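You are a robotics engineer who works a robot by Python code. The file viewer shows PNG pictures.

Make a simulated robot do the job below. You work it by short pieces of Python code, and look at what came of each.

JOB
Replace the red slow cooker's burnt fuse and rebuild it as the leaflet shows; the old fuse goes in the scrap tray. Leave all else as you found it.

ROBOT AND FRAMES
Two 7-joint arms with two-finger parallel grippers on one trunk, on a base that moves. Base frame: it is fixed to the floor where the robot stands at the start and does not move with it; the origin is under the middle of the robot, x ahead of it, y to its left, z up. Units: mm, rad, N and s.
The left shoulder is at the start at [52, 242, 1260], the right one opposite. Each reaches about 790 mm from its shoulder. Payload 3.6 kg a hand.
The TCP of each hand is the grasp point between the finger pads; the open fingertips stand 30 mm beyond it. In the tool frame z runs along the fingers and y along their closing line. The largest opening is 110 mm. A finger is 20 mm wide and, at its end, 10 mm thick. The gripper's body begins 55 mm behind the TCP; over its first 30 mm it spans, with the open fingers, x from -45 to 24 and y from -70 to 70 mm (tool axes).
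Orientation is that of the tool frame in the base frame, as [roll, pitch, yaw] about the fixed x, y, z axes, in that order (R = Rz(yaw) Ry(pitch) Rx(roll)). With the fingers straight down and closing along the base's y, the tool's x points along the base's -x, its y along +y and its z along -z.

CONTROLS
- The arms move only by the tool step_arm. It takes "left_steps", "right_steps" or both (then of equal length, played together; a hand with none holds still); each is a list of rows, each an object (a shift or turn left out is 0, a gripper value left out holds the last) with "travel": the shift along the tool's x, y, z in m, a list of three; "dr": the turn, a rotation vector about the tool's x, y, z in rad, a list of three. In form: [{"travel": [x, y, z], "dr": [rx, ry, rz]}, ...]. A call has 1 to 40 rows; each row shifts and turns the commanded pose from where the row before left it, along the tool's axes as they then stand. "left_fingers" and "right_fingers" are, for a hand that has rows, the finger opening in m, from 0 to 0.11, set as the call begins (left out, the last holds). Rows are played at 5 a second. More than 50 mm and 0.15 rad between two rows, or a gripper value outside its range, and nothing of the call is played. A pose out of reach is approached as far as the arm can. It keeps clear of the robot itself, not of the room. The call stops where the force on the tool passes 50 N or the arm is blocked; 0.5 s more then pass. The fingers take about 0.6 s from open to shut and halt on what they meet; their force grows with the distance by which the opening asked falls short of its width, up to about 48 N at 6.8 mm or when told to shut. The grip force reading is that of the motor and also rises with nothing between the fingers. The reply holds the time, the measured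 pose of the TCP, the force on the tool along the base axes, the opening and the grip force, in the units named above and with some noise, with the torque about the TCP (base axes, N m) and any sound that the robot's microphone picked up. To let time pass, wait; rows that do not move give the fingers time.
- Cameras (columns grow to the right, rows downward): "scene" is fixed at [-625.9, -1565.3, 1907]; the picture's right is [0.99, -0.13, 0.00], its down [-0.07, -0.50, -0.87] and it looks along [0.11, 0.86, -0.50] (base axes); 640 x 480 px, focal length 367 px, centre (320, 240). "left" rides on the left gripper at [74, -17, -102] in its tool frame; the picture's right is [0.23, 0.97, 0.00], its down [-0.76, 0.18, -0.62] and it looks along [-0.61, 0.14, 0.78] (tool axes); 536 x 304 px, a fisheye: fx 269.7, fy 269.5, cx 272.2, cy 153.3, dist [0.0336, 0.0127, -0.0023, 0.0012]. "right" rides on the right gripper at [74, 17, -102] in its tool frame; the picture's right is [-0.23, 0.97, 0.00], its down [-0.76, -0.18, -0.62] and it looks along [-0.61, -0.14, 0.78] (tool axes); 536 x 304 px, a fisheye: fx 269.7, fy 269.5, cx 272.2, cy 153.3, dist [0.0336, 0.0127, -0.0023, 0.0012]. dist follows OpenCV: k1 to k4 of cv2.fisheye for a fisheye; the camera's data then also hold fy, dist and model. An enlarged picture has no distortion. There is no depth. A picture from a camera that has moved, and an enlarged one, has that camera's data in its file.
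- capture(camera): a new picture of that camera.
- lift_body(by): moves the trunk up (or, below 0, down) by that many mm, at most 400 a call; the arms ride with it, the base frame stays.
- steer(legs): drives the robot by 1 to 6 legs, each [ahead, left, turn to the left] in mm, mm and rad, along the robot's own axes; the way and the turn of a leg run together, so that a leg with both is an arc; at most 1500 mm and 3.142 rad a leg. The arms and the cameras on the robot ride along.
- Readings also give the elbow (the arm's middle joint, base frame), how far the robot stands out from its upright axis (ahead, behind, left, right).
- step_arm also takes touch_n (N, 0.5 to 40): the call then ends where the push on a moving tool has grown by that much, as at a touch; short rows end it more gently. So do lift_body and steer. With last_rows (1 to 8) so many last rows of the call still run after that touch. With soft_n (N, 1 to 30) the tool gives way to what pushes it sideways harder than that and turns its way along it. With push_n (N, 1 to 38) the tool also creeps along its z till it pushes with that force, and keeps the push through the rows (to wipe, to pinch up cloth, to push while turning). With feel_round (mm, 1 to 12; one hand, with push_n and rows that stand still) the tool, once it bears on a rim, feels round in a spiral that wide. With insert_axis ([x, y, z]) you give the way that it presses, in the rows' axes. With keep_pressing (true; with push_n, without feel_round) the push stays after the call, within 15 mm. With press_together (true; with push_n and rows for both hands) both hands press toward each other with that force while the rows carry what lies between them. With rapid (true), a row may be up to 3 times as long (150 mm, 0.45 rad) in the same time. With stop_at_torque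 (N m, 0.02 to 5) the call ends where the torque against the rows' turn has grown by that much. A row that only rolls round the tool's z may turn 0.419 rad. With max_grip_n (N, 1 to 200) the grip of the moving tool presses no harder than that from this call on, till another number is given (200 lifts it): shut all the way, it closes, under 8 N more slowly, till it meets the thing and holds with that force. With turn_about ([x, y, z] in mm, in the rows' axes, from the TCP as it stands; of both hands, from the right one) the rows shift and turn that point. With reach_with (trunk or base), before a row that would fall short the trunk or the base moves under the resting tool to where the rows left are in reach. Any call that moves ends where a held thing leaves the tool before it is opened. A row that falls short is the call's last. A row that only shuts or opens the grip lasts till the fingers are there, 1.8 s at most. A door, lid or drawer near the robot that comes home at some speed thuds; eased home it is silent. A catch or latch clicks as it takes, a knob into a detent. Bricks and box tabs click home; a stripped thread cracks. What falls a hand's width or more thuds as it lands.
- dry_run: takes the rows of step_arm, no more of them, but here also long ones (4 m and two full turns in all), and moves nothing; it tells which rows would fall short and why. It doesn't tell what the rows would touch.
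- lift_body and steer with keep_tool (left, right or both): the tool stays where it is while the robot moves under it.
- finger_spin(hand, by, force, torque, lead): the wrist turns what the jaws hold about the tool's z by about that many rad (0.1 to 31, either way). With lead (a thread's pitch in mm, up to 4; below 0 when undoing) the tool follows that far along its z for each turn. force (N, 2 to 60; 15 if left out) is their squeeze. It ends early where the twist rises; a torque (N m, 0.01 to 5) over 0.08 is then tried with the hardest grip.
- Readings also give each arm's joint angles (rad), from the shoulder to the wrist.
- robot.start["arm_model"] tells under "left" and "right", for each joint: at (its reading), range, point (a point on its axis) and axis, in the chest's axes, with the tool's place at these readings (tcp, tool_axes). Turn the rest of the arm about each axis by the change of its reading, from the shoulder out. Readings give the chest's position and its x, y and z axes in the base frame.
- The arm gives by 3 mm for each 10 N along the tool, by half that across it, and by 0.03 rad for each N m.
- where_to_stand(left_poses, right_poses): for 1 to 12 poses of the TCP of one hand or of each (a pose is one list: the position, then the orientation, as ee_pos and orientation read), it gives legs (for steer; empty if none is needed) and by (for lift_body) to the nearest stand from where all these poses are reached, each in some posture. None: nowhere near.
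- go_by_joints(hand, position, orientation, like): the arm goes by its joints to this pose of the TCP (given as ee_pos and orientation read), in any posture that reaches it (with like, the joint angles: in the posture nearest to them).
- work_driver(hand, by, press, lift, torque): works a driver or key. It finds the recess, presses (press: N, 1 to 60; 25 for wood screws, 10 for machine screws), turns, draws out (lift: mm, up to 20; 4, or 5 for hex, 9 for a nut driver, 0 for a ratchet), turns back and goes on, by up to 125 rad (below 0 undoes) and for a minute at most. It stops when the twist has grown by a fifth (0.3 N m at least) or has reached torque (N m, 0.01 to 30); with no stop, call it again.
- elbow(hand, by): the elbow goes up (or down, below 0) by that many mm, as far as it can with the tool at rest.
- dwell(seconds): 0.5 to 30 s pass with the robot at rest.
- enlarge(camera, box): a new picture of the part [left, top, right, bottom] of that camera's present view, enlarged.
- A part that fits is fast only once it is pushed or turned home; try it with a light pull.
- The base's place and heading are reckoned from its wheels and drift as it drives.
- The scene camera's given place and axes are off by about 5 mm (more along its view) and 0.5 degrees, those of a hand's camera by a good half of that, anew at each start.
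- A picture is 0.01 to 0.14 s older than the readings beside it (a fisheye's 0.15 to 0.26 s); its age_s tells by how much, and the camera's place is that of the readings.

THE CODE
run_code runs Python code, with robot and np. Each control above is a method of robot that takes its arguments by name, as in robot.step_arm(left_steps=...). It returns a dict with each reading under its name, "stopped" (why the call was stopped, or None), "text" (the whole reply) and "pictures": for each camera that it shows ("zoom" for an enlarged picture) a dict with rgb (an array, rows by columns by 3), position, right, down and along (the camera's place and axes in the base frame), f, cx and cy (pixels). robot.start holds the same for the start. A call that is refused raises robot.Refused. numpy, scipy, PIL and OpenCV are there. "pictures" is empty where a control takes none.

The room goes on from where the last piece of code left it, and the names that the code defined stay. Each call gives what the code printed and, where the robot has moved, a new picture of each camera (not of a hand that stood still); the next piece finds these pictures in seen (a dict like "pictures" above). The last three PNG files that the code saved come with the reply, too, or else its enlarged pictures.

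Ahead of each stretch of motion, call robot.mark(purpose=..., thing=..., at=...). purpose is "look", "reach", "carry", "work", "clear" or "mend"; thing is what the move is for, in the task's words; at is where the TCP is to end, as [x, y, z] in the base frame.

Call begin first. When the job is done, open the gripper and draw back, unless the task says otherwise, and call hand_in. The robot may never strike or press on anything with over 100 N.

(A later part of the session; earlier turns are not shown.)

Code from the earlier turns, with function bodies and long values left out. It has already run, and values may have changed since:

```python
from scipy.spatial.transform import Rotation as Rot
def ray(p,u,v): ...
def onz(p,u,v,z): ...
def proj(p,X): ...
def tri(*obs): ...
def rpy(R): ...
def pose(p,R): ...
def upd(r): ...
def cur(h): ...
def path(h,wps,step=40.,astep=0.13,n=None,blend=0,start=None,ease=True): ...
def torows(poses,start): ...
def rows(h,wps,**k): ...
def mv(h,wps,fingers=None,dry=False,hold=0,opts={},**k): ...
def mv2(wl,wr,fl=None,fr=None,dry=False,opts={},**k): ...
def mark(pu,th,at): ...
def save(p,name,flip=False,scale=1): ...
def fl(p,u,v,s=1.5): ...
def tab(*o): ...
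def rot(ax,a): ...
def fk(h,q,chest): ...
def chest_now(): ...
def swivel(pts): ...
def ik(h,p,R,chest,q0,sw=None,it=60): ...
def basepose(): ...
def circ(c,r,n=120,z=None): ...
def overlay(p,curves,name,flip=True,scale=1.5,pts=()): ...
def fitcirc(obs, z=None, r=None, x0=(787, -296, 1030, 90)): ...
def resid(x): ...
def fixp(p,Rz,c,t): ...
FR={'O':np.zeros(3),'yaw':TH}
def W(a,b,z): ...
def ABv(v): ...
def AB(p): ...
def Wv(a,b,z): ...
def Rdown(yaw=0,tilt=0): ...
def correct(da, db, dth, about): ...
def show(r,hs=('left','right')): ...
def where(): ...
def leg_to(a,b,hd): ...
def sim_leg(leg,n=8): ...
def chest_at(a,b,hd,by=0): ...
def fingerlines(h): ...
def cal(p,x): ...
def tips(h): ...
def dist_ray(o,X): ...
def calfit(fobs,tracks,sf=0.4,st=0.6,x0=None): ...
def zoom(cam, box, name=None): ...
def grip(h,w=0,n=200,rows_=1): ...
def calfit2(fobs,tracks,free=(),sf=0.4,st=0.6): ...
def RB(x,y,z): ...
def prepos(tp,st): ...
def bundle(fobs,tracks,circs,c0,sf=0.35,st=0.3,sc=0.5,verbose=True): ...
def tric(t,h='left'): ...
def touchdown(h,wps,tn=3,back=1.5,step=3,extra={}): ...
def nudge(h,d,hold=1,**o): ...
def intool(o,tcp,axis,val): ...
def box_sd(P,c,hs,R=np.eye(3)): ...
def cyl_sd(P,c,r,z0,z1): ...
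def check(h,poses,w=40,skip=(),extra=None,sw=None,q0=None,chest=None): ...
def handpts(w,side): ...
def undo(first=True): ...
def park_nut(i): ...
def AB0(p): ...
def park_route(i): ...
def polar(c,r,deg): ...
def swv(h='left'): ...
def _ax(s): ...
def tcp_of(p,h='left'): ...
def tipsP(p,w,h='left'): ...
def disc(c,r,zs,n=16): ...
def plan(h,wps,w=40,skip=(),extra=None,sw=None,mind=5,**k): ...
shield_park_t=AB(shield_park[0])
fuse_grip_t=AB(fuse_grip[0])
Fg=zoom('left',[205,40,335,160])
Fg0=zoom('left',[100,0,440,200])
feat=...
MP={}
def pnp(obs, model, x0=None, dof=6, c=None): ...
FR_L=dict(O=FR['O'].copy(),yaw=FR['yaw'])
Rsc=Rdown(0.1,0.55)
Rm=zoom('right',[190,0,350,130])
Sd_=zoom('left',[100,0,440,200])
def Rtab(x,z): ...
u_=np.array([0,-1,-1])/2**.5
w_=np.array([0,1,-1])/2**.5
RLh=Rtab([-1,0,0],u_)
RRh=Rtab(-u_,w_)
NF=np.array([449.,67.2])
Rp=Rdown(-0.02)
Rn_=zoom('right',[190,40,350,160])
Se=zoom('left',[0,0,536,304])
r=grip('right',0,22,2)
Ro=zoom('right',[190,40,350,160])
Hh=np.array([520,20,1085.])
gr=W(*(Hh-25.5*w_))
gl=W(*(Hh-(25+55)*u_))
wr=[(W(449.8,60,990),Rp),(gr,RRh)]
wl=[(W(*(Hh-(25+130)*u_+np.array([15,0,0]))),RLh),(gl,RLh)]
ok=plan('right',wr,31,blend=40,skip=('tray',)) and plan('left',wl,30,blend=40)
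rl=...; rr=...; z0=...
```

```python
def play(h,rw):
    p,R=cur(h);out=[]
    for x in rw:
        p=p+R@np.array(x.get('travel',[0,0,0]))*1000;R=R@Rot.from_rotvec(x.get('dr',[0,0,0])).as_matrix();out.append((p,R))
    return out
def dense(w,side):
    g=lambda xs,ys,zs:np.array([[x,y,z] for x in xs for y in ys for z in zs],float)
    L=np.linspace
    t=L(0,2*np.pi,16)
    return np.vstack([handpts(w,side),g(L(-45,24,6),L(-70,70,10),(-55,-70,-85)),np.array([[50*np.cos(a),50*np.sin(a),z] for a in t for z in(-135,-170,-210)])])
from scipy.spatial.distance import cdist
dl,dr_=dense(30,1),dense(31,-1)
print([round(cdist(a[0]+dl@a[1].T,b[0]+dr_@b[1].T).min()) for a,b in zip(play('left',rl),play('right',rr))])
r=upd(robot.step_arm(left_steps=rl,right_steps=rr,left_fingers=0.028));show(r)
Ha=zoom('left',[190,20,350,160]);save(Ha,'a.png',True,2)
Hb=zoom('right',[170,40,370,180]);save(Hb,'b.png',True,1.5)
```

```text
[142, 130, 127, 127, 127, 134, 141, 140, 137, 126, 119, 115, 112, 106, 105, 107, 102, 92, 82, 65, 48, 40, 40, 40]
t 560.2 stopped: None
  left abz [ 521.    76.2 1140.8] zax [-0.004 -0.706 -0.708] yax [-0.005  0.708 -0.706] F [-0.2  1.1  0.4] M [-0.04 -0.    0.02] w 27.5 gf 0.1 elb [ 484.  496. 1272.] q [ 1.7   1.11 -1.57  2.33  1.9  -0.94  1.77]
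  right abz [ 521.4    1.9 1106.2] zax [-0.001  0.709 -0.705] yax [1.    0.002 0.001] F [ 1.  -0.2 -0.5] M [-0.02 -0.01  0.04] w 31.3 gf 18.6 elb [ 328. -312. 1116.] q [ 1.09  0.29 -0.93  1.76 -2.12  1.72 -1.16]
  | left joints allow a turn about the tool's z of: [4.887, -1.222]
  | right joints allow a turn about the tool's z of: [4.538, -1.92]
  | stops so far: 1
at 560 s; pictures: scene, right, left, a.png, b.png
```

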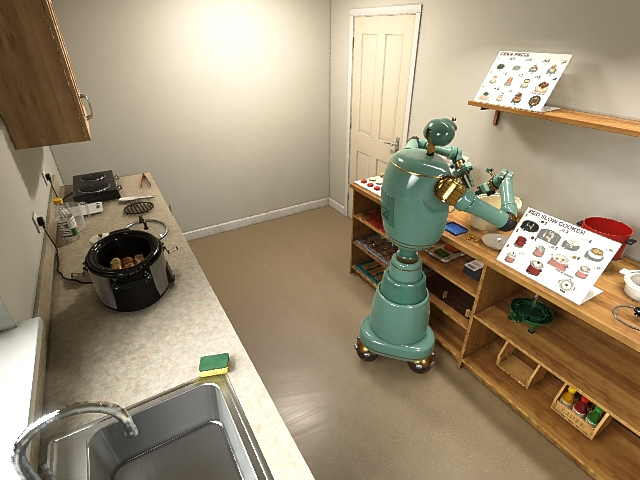

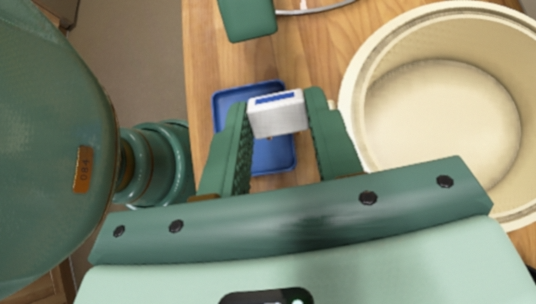

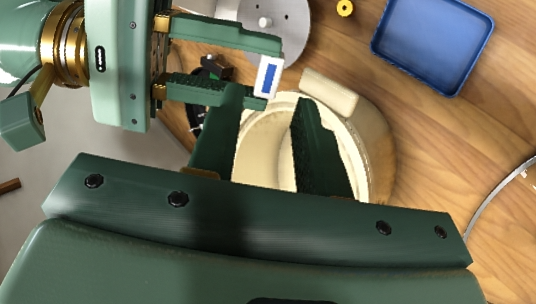

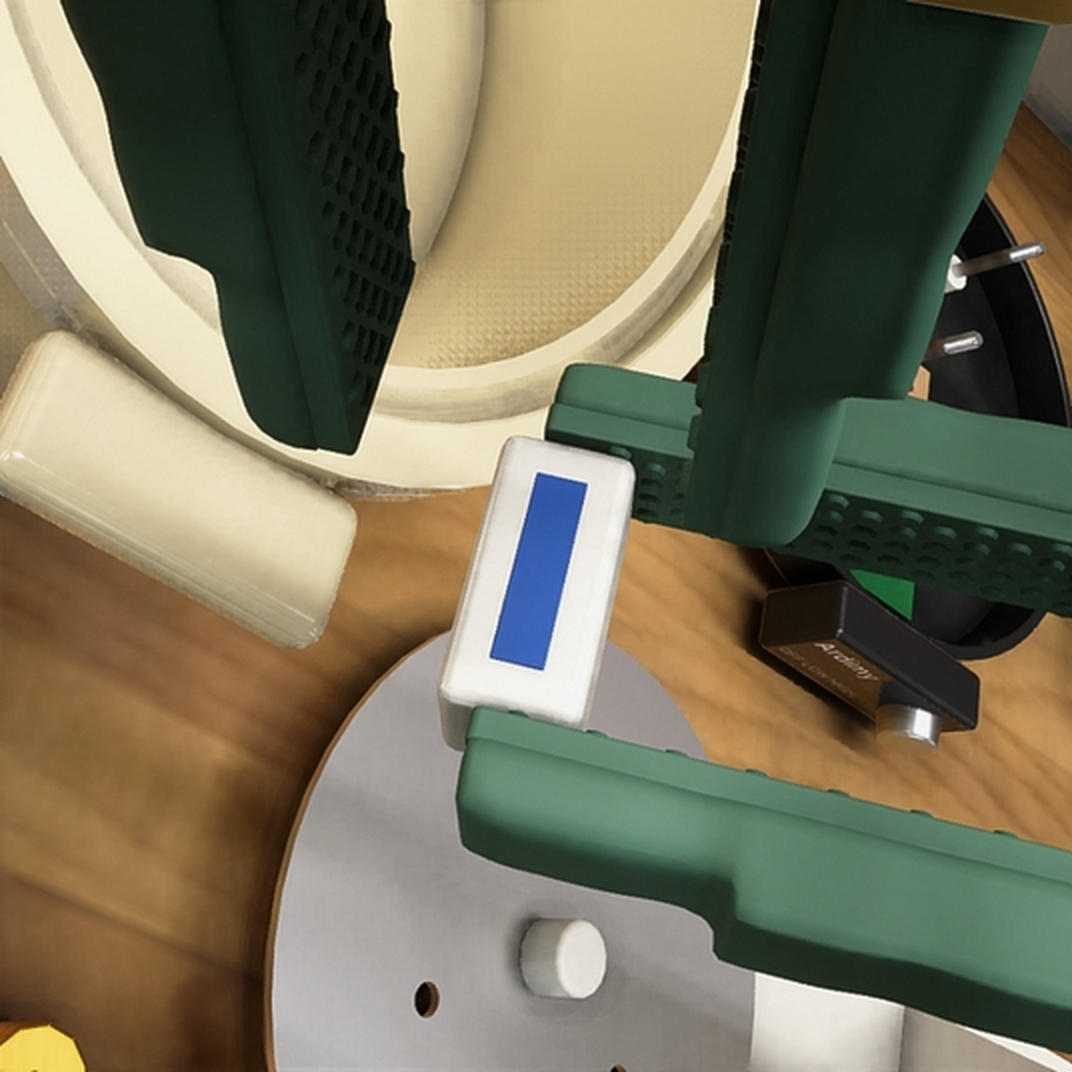

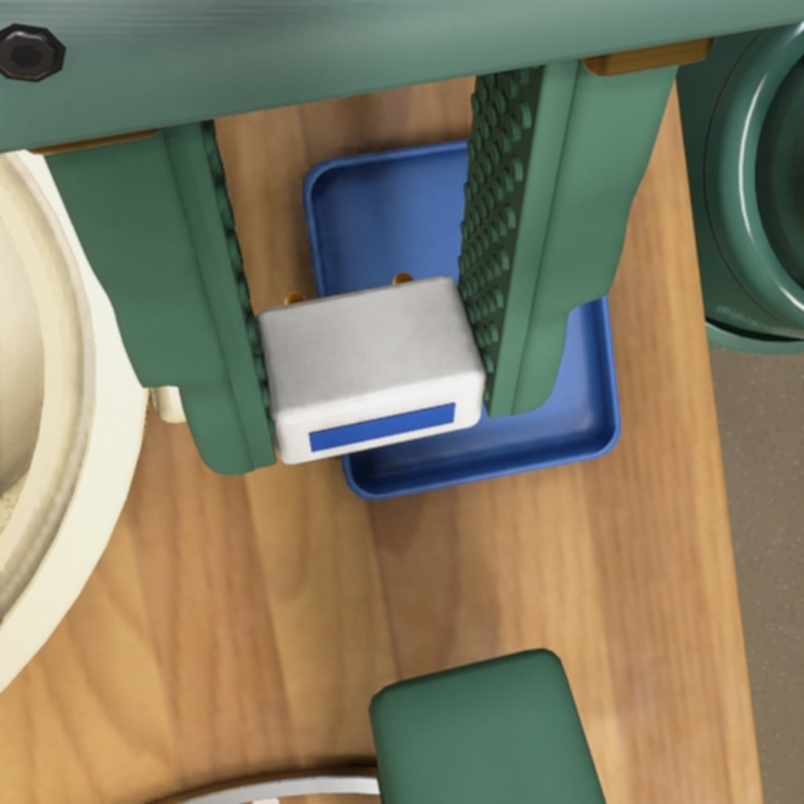

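```python
def label_in_tool(p,uv,s,zs):
    tcp=tcp_of(p)
    for z in zs:
        P=np.array([intool(fl(p,u,v,s),tcp,2,z) for u,v in uv]);d=(P[2]+P[3]-P[0]-P[1])/2
        print(z,P.mean(0).round(2),'axis',d.round(2),'width',(np.linalg.norm(P[0]-P[1])+np.linalg.norm(P[2]-P[3])).round(2)/2)
label_in_tool(Fg,[(402,153),(462,163),(413,376),(344,363)],1.5,(13,15,17))
label_in_tool(Ha,[(538,473),(588,483),(544,670),(490,659)],2,(66,69,72))
pl,Rl_=cur('left');pr,Rr_=cur('right');print('by kinematics',Rl_.T@(pr+Rr_@np.array([10.5,0,25.5])-pl))
```

```text
13 [ 1.48 -0.06 13.  ] axis [21.84 -0.2   0.  ] width 5.695
15 [ 0.29  0.21 15.  ] axis [22.22 -0.2   0.  ] width 5.795
17 [-0.9   0.47 17.  ] axis [22.59 -0.21  0.  ] width 5.895
66 [ 1.93 -0.47 66.  ] axis [21.6  0.2  0. ] width 5.73
69 [ 0.71 -0.21 69.  ] axis [21.98  0.21  0.  ] width 5.835
72 [-0.51  0.06 72.  ] axis [22.37  0.21  0.  ] width 5.935
by kinematics [-0.556 -2.661 66.371]
at 560 s; pictures: none, as the robot has not moved
```

```python
mark('reach','new fuse',pl+Rl_@np.array([0.4,-0.4,53.5]))
r=mv('left',[(pl+Rl_@np.array([0.4,-0.4,53.5]),None)],step=14,hold=2)
Hc=zoom('left',[205,40,335,160]);save(Hc,'a.png',True,1.5)
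```

```text
t 561.7 stopped: None
  left abz [ 518.5   36.8 1103.8] zax [-0.003 -0.706 -0.708] yax [-0.003  0.708 -0.706] F [-0.4  0.5 -0.1] M [ 0.01 -0.01  0.  ] w 27.5 gf 0.0 elb [ 508.  460. 1257.] q [ 1.64  0.96 -1.64  2.29  1.67 -0.85  1.89]
  | left joints allow a turn about the tool's z of: [4.887, -1.047]
  | stops so far: 1
at 562 s; pictures: scene, left, a.png
```

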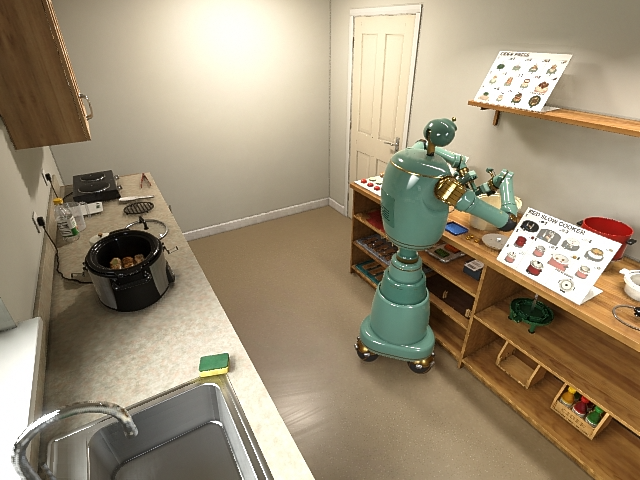

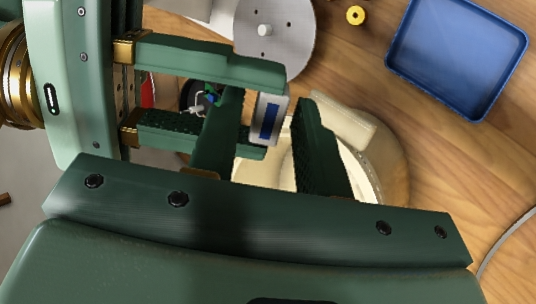

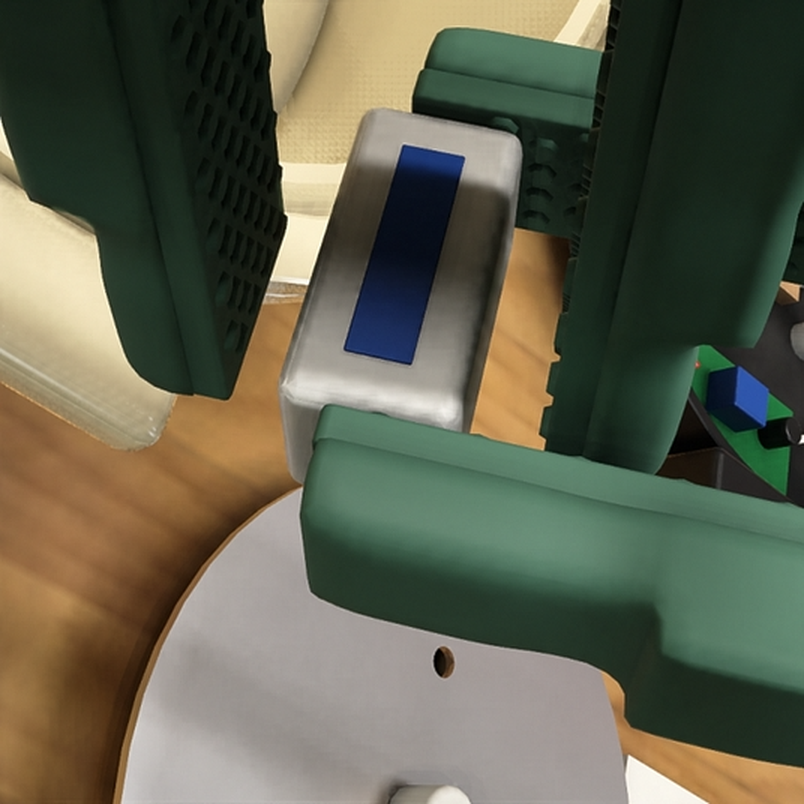

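```python
r=grip('left',0,40,2)
mark('clear','new fuse',cur('right')[0]-cur('right')[1][:,2]*60)
r=grip('right',50,200,1)
pr,Rr_=cur('right');pl,Rl_=cur('left')
Lback=(128,-392,basepose()[1]-FR['yaw'])
gl=prepos((772,-296,1100),Lback)
rest=RB(200,-560,1130)
wr=[(pr-Rr_[:,2]*70,Rr_),(W(400,-270,1150),Rdown(-2.2)),(rest,Rdown(-3.0))]
wl=[(W(620,90,1110),Rdown(-0.7)@rot([1,0,0],0.3)),(gl,Rdown(-np.pi/2))]
plan('right',wr,50,blend=60);plan('left',wl,15,blend=60)
rr=rows('right',wr,blend=60);rl=z0*3+rows('left',wl,blend=60,n=len(rr)-3)
print([round(cdist(a[0]+dl@a[1].T,b[0]+dr_@b[1].T).min()) for a,b in zip(play('left',rl),play('right',rr))])
print(robot.dry_run(left_steps=rl,right_steps=rr)['text'])
```

```text
t 562.9 stopped: None
  left abz [ 518.2   36.5 1103.6] zax [-0.005 -0.704 -0.71 ] yax [-0.005  0.71  -0.704] F [-0.9  0.6 -0.2] M [ 0.05 -0.03  0.03] w 14.7 gf 33.7 elb [ 508.  460. 1257.] q [ 1.64  0.96 -1.64  2.28  1.67 -0.86  1.89]
  | left joints allow a turn about the tool's z of: [4.887, -1.047]
  | stops so far: 1
t 563.5 stopped: None
  right abz [ 521.3    2.2 1105.9] zax [-0.001  0.71  -0.704] yax [ 1.     0.001 -0.   ] F [-0.3  0.  -0.7] M [-0.02  0.04  0.01] w 50.1 gf 0.1 elb [ 331. -313. 1113.] q [ 1.09  0.29 -0.93  1.76 -2.12  1.72 -1.15]
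  | right joints allow a turn about the tool's z of: [4.538, -1.92]
  | stops so far: 1
clear: {} of 20 sw -2.45 qend [-0.75  1.03  1.39  2.08 -3.39  3.28 -2.19]
20 every row is in reach
clear: {} of 15 sw 0.03 qend [ 1.73  0.64 -1.61  1.16  2.26 -1.95 -0.11]
15 every row is in reach
[4, 19, 46, 81, 122, 167, 191, 216, 245, 277, 317, 361, 410, 461, 516, 573, 632, 691, 752, 780]
every row is in reach
at 564 s; pictures: scene, right, left
```

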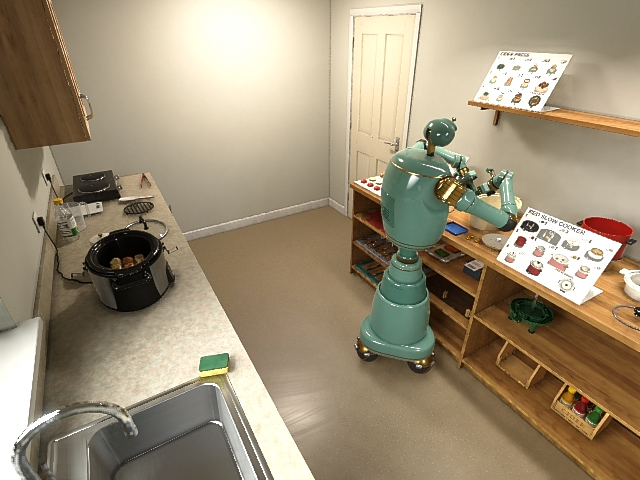

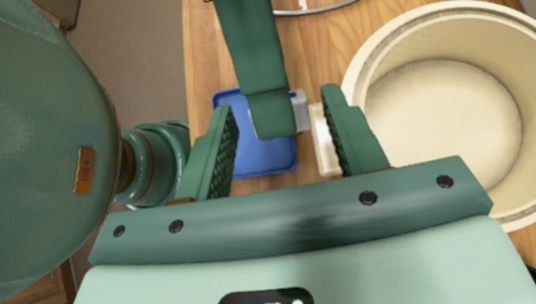

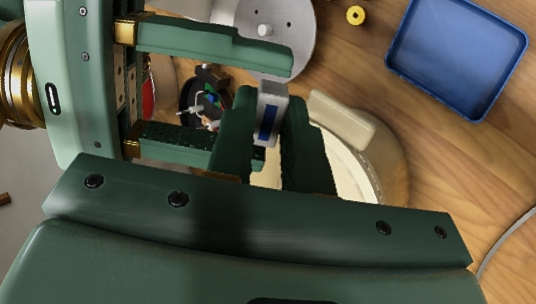

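```python
mark('carry','new fuse',W(774.5,-295,917))
r=upd(robot.step_arm(left_steps=rl,right_steps=rr));show(r)
zoom('scene',[440,165,510,217],'a.png')
Sf=zoom('left',[0,0,536,304]);save(Sf,'b.png',True,1.5)
leg=leg_to(*Lback);print(leg);sim_leg(leg,4)
```

```text
t 568.1 stopped: None
  left abz [ 763.1  177.3 1100.5] zax [ 0.004  0.002 -1.   ] yax [ 1.    -0.002  0.004] F [ 0.4  0.  -0.3] M [-0.01 -0.01  0.02] w 14.7 gf 33.9 elb [ 544.  366. 1273.] q [ 1.68  0.65 -1.52  1.16  2.22 -2.   -0.08]
  right abz [ 138.9 -517.1 1127.3] zax [ 0.003 -0.004 -1.   ] yax [ 0.147 -0.989  0.005] F [-0.6  1.4 -0.4] M [ 0.    0.   -0.03] w 50.1 gf 0.0 elb [-123. -389. 1310.] q [ 1.4   2.14 -1.26  2.08 -2.03  1.92 -1.13]
  | left joints allow a turn about the tool's z of: [3.316, -3.491]
  | right joints allow a turn about the tool's z of: [4.712, -1.92]
  | stops so far: 1
[151.33771672346776, -447.16963335850346, -2.7755575615628914e-17]
[120.  80.] -0.31 gap 55 L [ 763.  177. 1100.] Le [ 544.  366. 1273.] R [ 139. -517. 1127.] Re [-123. -389. 1310.]
[123. -77.] -0.31 gap 52 L [ 766.   20. 1100.] Le [ 547.  209. 1273.] R [ 141. -674. 1127.] Re [-121. -547. 1310.]
[ 125. -235.] -0.31 gap 50 L [ 768. -137. 1100.] Le [ 549.   52. 1273.] R [ 144. -832. 1127.] Re [-118. -704. 1310.]
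[ 128. -392.] -0.31 gap 47 L [ 771. -295. 1100.] Le [ 552. -106. 1273.] R [ 146. -989. 1127.] Re [-116. -861. 1310.]
at 568 s; pictures: scene, right, left, a.png, b.png
```

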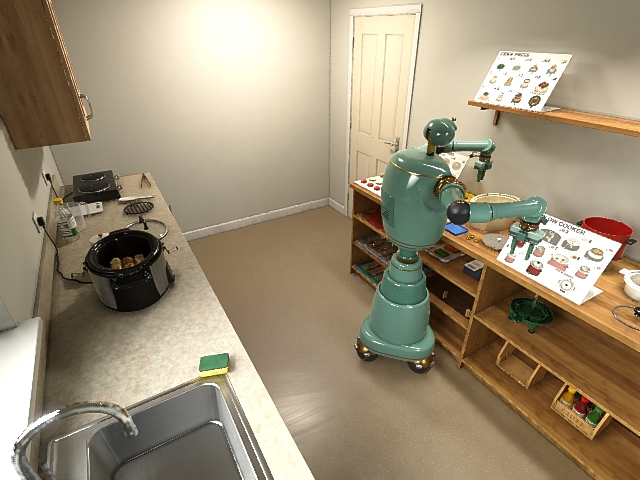

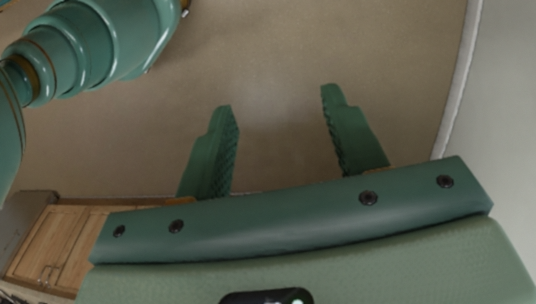

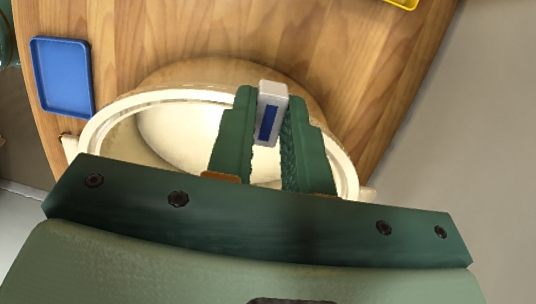

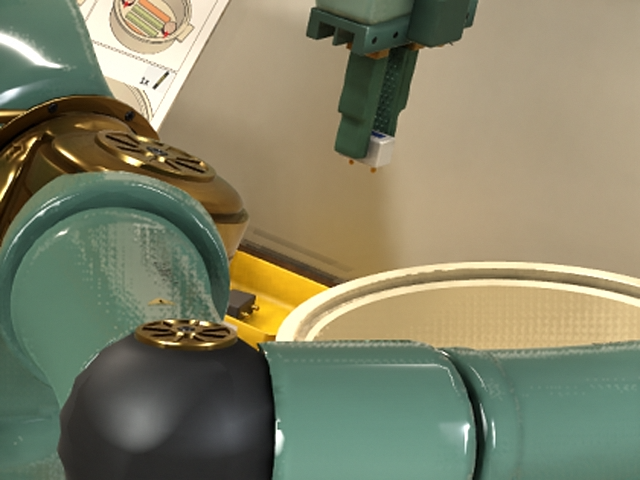

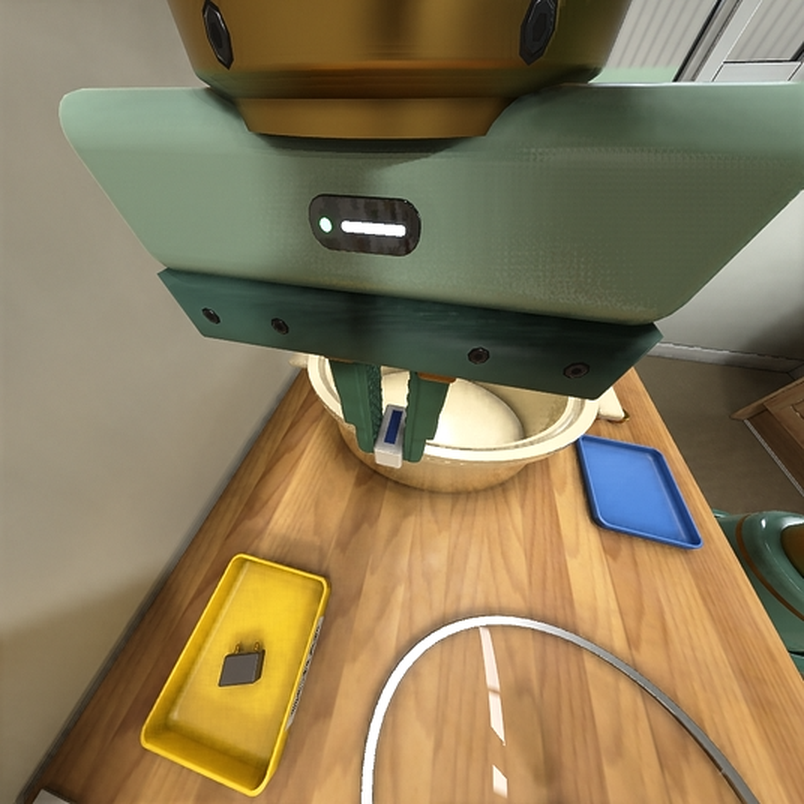

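```python
r=upd(robot.steer(legs=[leg]));show(r);where()
r=upd(robot.dwell(seconds=0.5))
Ta=zoom('left',[170,0,370,110]);save(Ta,'a.png',True,2)
Tb=zoom('left',[0,0,536,304]);save(Tb,'b.png',True,2)
```

```text
t 571.2 stopped: None
  left abz [ 765.7 -287.6 1100.4] zax [ 0.004  0.002 -1.   ] yax [1.    0.    0.004] F [ 0.2 -0.4 -0.5] M [ 0.02  0.01 -0.02] w 14.7 gf 33.5 elb [ 548.  -94. 1272.] q [ 1.68  0.65 -1.52  1.16  2.23 -2.   -0.08]
  right abz [ 140.8 -979.6 1127.2] zax [ 0.003 -0.004 -1.   ] yax [ 0.147 -0.989  0.005] F [ 0.4 -1.1 -0.3] M [ 0.03 -0.   -0.01] w 50.1 gf 0.1 elb [-120. -851. 1308.] q [ 1.4   2.14 -1.26  2.08 -2.03  1.92 -1.12]
  | stops so far: 1
base [ 120.  -383.7] hd -0.316 chest [ 153. -395. 1265.] pitch [0.0863, 0.0073]
at 572 s; pictures: scene, right, left, a.png, b.png
```

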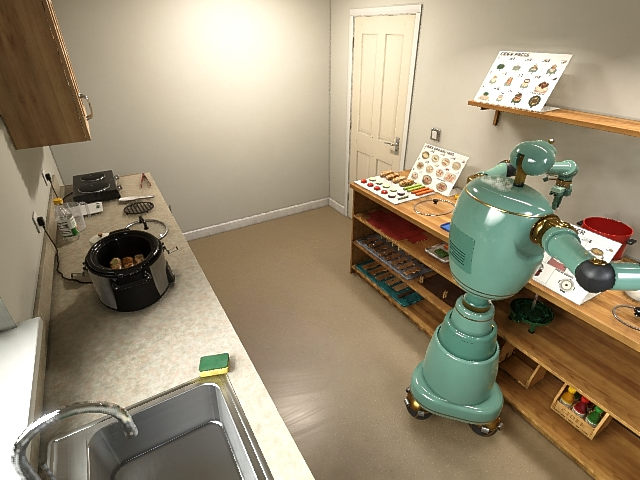

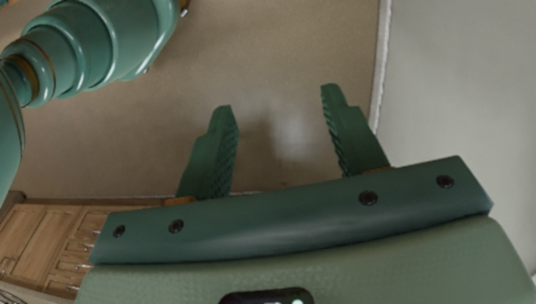

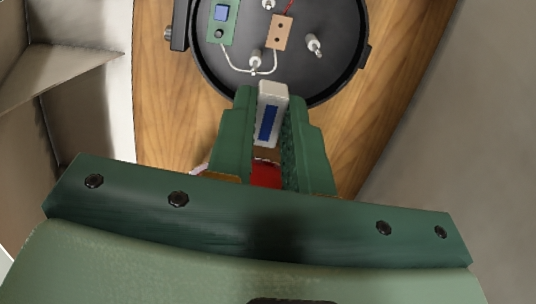

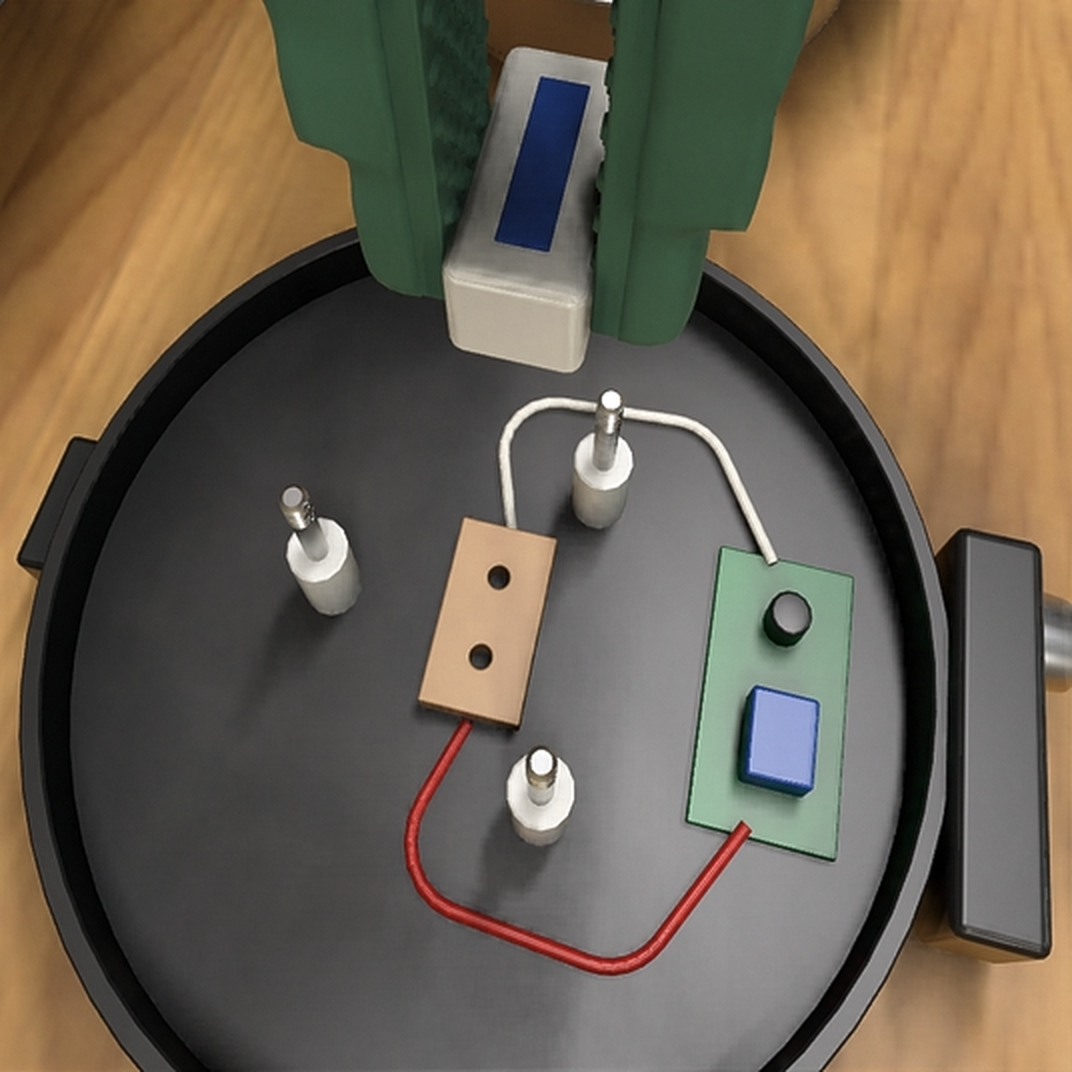

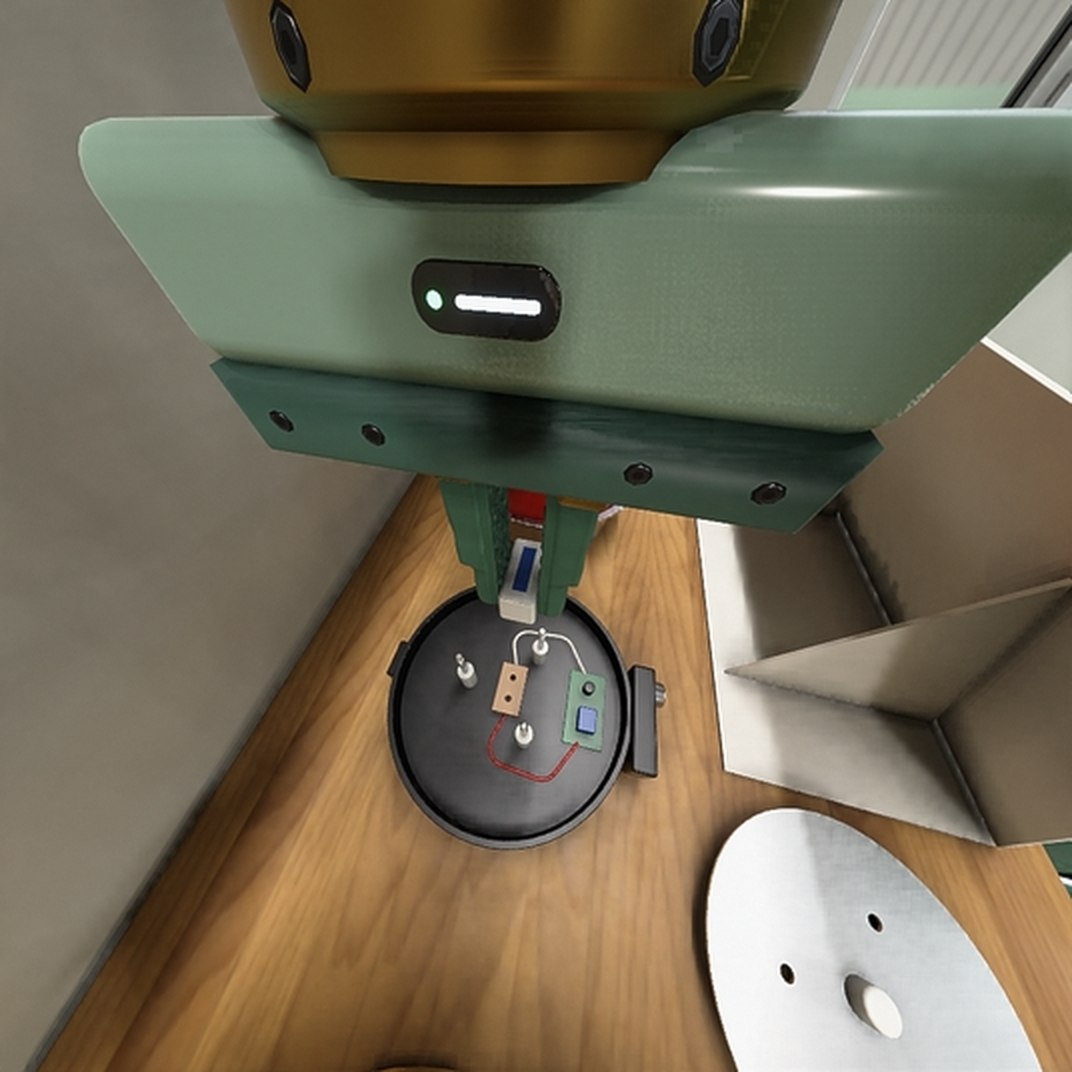

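```python
uvA=[(291,495),(541,763),(722,547),(854,577),(835,859),(686,821),(791,611),(316,548),(541,790),(418,701)]
x,e=pnp([fl(Ta,*v,2) for v in uvA],[MP[k] for k in feat],c=(774.5,-294.5,881),dof=4);print(x,e)
kn=AB(onz(*fl(Tb,881,1011,2),894.3));print('shield knob',kn,shield_park_t)
print('holes',AB(onz(*fl(Ta,498,577,2),881)),AB(onz(*fl(Ta,480,656,2),881)))
print('flap',AB(onz(*fl(Tb,725,771,2),863)),AB(onz(*fl(Tb,997,846,2),863)))
Tc=zoom('left',[205,40,335,160]);save(Tc,'a.png',True,1.5)
```

```text
[ 2.105  7.995 -1.544  0.     0.    -0.008] 0.45
shield knob [ 534.644 -167.45   894.3  ] [ 534.446 -177.631  914.7  ]
holes [ 777.304 -294.272  881.   ] [ 777.228 -276.285  881.   ]
flap [ 587.317 -266.913  863.   ] [ 396.677 -264.911  863.   ]
at 572 s; pictures: a.png
```

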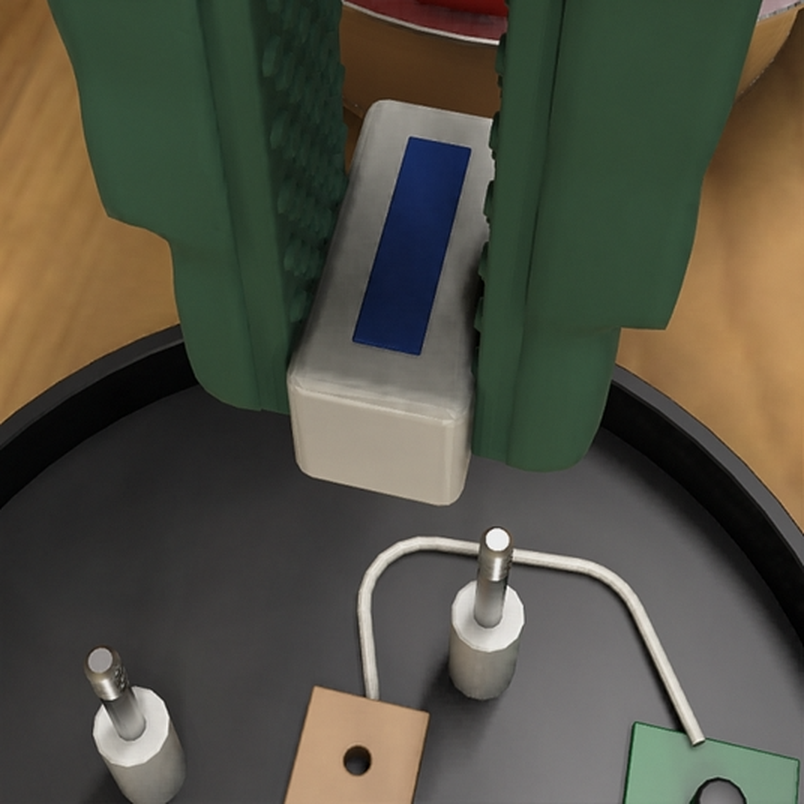

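```python
correct(-1.3,-9.5,0,AB(basepose()[0]))
label_in_tool(Tc,[(409,137),(470,148),(419,355),(353,342)],1.5,(13,15,17))
for nm,p,uv in (('old',Fg,[(402,153),(462,163),(413,376),(344,363)]),('new',Tc,[(409,137),(470,148),(419,355),(353,342)])):
    print(nm,[ (z,round(float(np.linalg.norm(np.mean([intool(fl(p,u,v),tcp_of(p),2,z) for u,v in uv[2:]],0)-np.mean([intool(fl(p,u,v),tcp_of(p),2,z) for u,v in uv[:2]],0))),2)) for z in (15,)])
print('old seated tcp',AB(tcp_of(Fg0)[0]) if False else fuse_grip_t)
Rins=Rdown(-np.pi/2-0.003)
g=W(775.6,-293.3,937)
r=mv('left',[(W(775,-294,1000),Rins),(g,Rins)],step=30,hold=2,blend=20)
Td=zoom('left',[100,0,440,200]);save(Td,'a.png',True,2)
Te=zoom('left',[205,40,335,160]);save(Te,'b.png',True,1.5)
```

```text
13 [-0.46 -0.29 13.  ] axis [21.67 -0.06  0.  ] width 5.675
15 [-1.68 -0.03 15.  ] axis [22.04 -0.06  0.  ] width 5.775
17 [-2.91  0.23 17.  ] axis [22.42 -0.06  0.  ] width 5.875
old [(15, 22.22)]
new [(15, 22.04)]
old seated tcp [ 775.229 -293.884  916.7  ]
t 573.6 stopped: None
  left abz [ 774.3 -294.8  937.6] zax [ 0.004  0.002 -1.   ] yax [1.    0.    0.004] F [ 0.1  0.1 -0.4] M [ 0.02 -0.01  0.  ] w 14.7 gf 33.5 elb [ 544. -132. 1186.] q [ 1.37  0.55 -1.48  0.96  1.9  -1.65 -0.35]
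  | left joints allow a turn about the tool's z of: [2.618, -3.491]
  | stops so far: 1
at 574 s; pictures: scene, left, a.png, b.png
```

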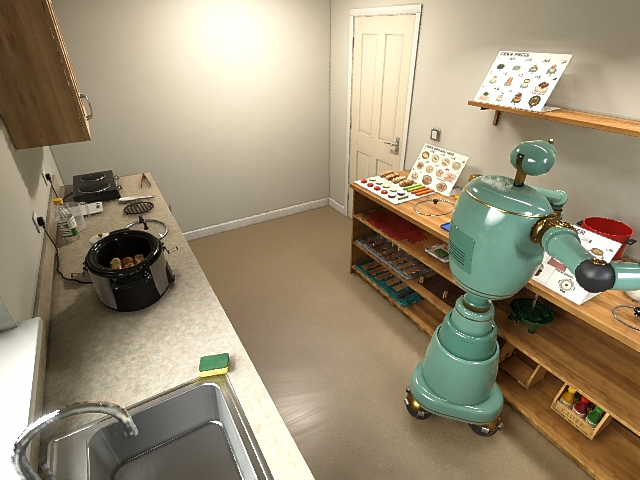

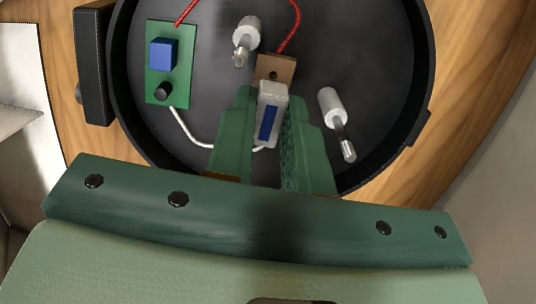

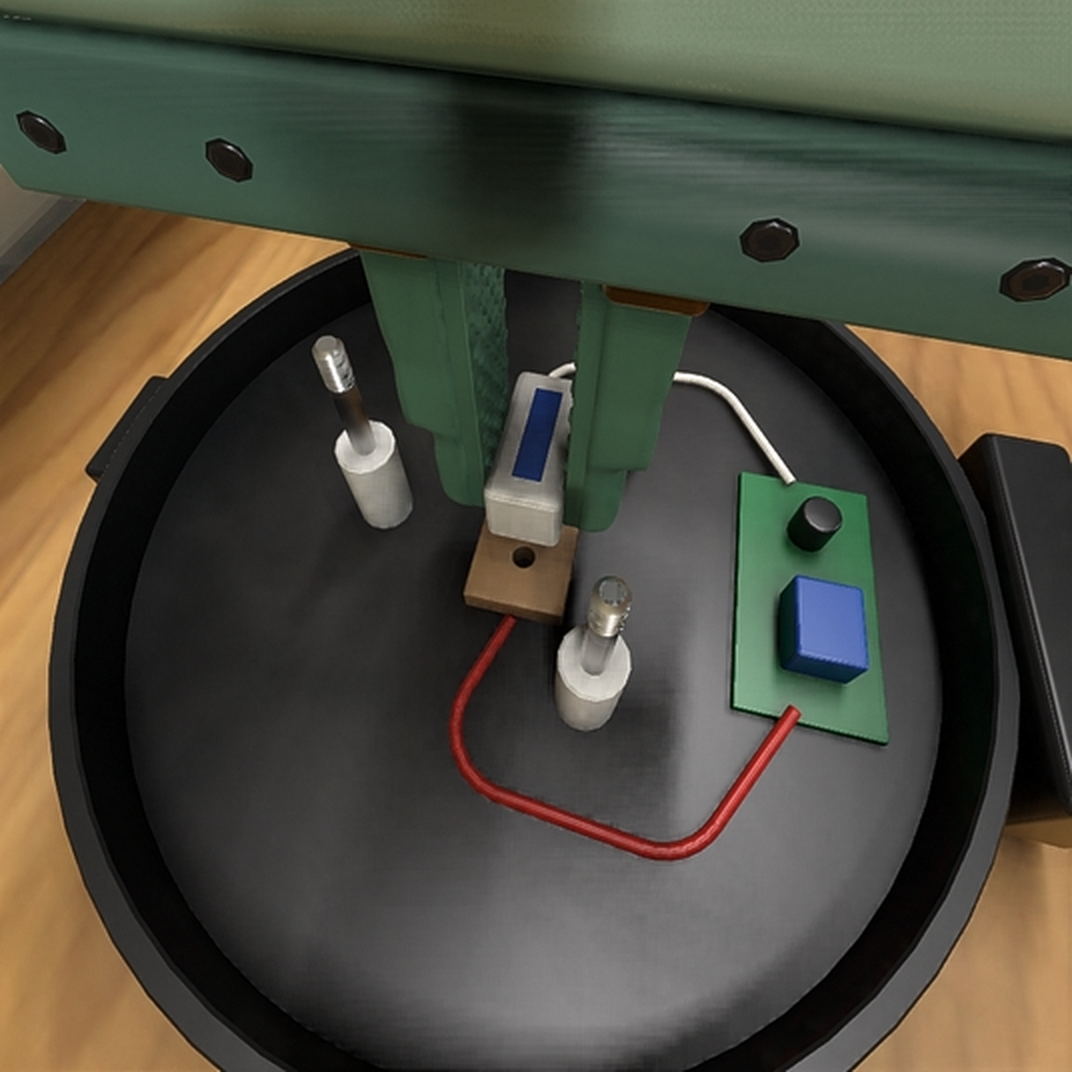

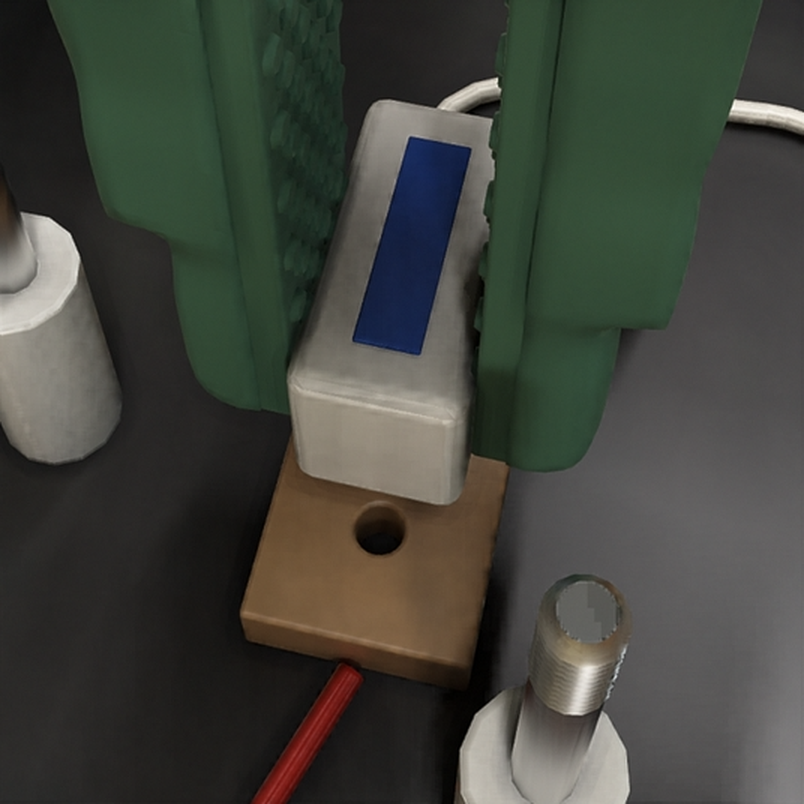

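```python
def tab_pose(p,R,fr):
    Rz=rot([0,0,1],-fr['yaw']);return Rz@(p-fr['O']),Rz@R
def world_pose(p,R): return W(*p),rot([0,0,1],FR['yaw'])@R
T0=tab_pose(*tcp_of(Fg0),FR_L)
uvD=[(327,343),(612,590),(740,473),(865,495),(887,743),(731,706),(821,514),(365,445),(594,659),(464,591)]
cB=np.array([774.5,-294.5,881])
x,e=pnp([fl(Td,*v,2) for v in uvD],[MP[k] for k in feat],c=cB);print(x,e)
Rx=Rot.from_rotvec(x[3:]).as_matrix();Tdes=world_pose(Rx@(T0[0]-cB)+cB+x[:3],Rx@T0[1])
P,R=tcp_of(Td);print('old-fuse seat in tool',R.T@(Tdes[0]-P),Rot.from_matrix(R.T@Tdes[1]).as_rotvec())
zh=(R.T@(Tdes[0]-P))[2]+35.6
print('near hole in tool',intool(fl(Te,380,528),tcp_of(Te),2,zh),'hole r',np.linalg.norm(intool(fl(Te,354,528),tcp_of(Te),2,zh)-intool(fl(Te,406,528),tcp_of(Te),2,zh))/2)
print('tcp reading vs picture',AB(cur('left')[0])-AB(P))
```

```text
[-0.378 -1.928 -0.972  0.004  0.    -0.007] 0.3
old-fuse seat in tool [-0.788  1.206 20.708] [0.003 0.001 0.   ]
near hole in tool [ 8.685  1.031 56.308] hole r 2.7577470284420085
tcp reading vs picture [0.481 0.262 1.282]
at 574 s; pictures: none, as the robot has not moved
```

```python
mark('work','new fuse',W(775.5,-293,917))
def trow(x=0,y=0,z=0,dr=(0,0,0)): return {'travel':[x/1000,y/1000,z/1000],'dr':list(map(float,dr))}
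rw=[trow(1.9,1.1,2.5)]+[trow(z=2.5)]*2+[trow(z=1.5)]*10
r=upd(robot.step_arm(left_steps=rw,touch_n=6));show(r,('left',))
Tf=zoom('left',[205,40,335,160]);save(Tf,'a.png',True,1.5)
```

```text
t 576.5 stopped: stopped in row 12 (left hand): the force on the tool changed by as much as was asked; the commanded pose now lies on the row's line, as far along as the tool got
  left abz [ 775.1 -291.4  919.5] zax [-0.001  0.002 -1.   ] yax [ 1.     0.001 -0.001] F [-0.2 -0.4 -0.7] M [0.03 0.01 0.02] w 14.7 gf 33.4 elb [ 544. -134. 1177.] q [ 1.34  0.53 -1.47  0.91  1.87 -1.62 -0.39]
  | left joints allow a turn about the tool's z of: [2.618, -3.491]
  | stops so far: 1
  | stopped in row 12 (left hand): the force on the tool changed by as much as was asked; the commanded pose now lies on the row's line, as far along as the tool got
at 576 s; pictures: scene, left, a.png
```

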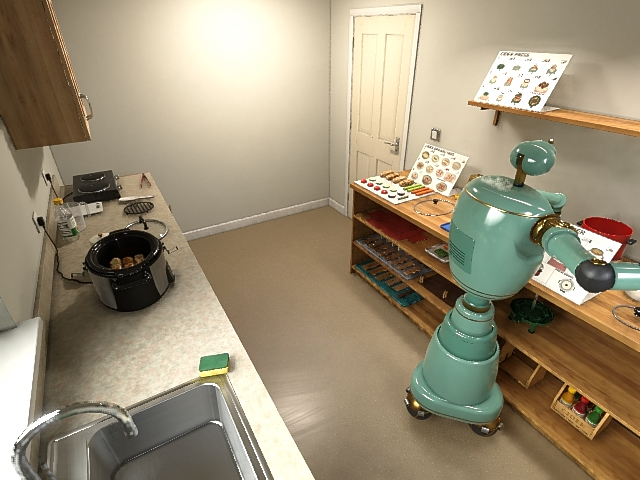

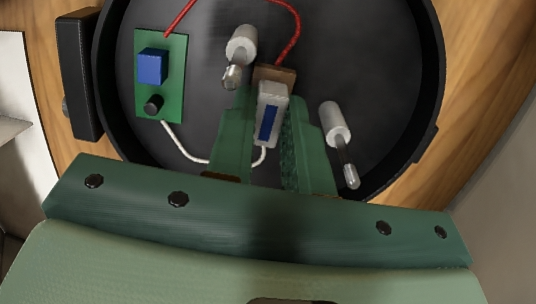

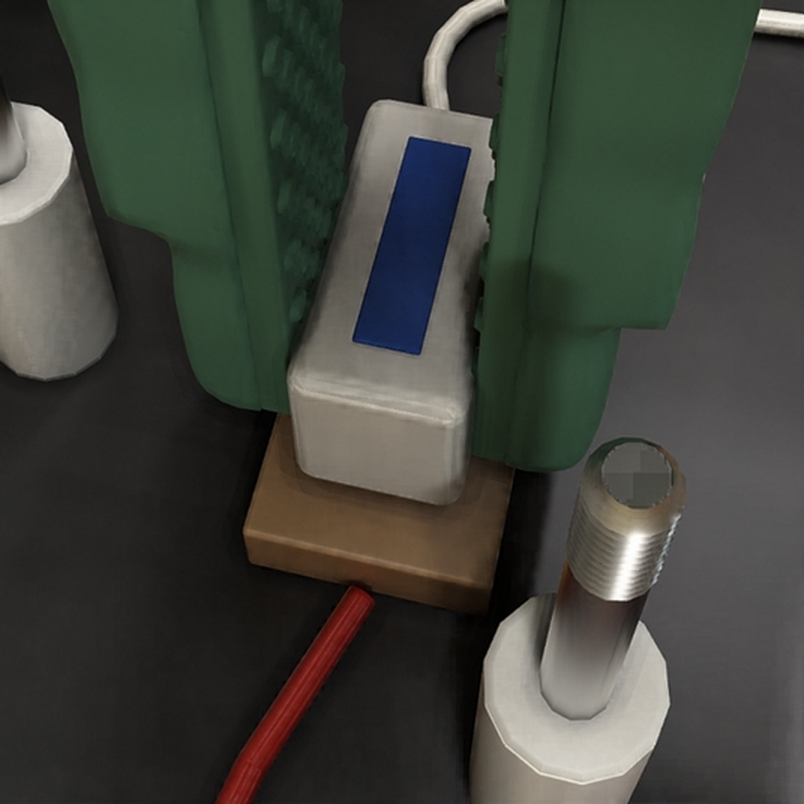

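```python
r=upd(robot.step_arm(left_steps=[trow()]*8,push_n=18));show(r,('left',));print(r.get('left_mean force'))
Tg=zoom('left',[205,40,335,160]);save(Tg,'a.png',True,1.5)
```

```text
t 578.2 stopped: None
  left abz [ 776.5 -291.8  917.6] zax [-0.002  0.002 -1.   ] yax [ 1.    -0.001 -0.002] F [-4.1  1.9 16.3] M [0.08 0.23 0.08] w 14.7 gf 33.5 elb [ 543. -141. 1174.] q [ 1.33  0.52 -1.46  0.88  1.87 -1.61 -0.41]
  | left joints allow a turn about the tool's z of: [2.443, -3.491]
  | heard: snap
  | stops so far: 1
[-3.89, -0.15, 13.43]
at 578 s; pictures: scene, left, a.png
```

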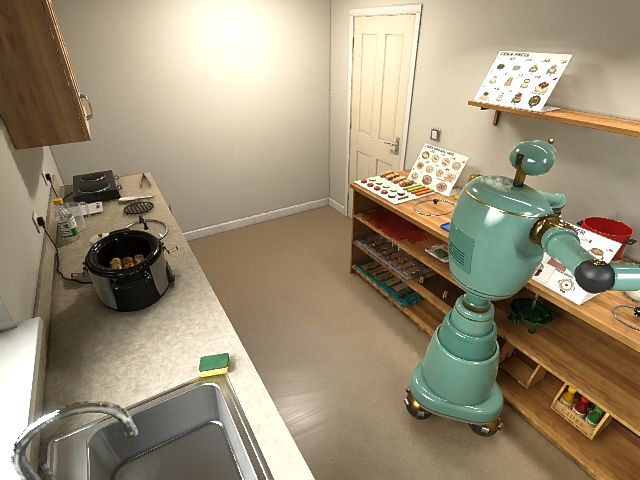

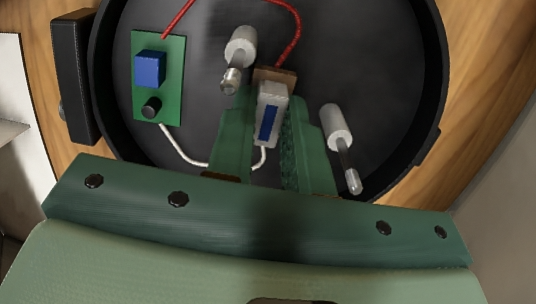

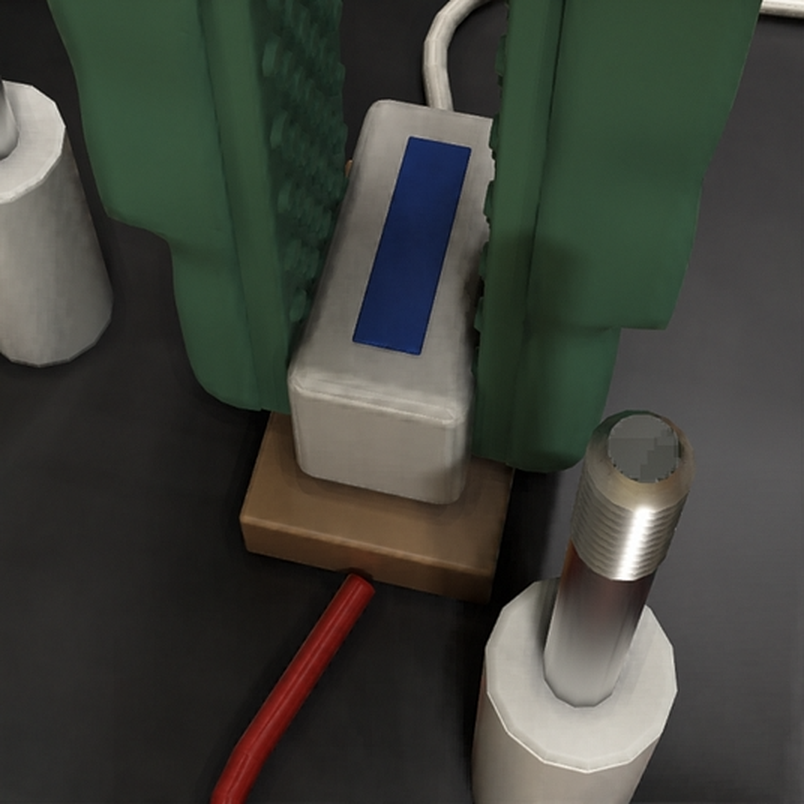

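```python
import inspect
where()
```

```text
base [ 118.7 -392.9] hd -0.314 chest [ 148. -404. 1266.] pitch [0.0845, 0.0072]
at 578 s; pictures: none, as the robot has not moved
```

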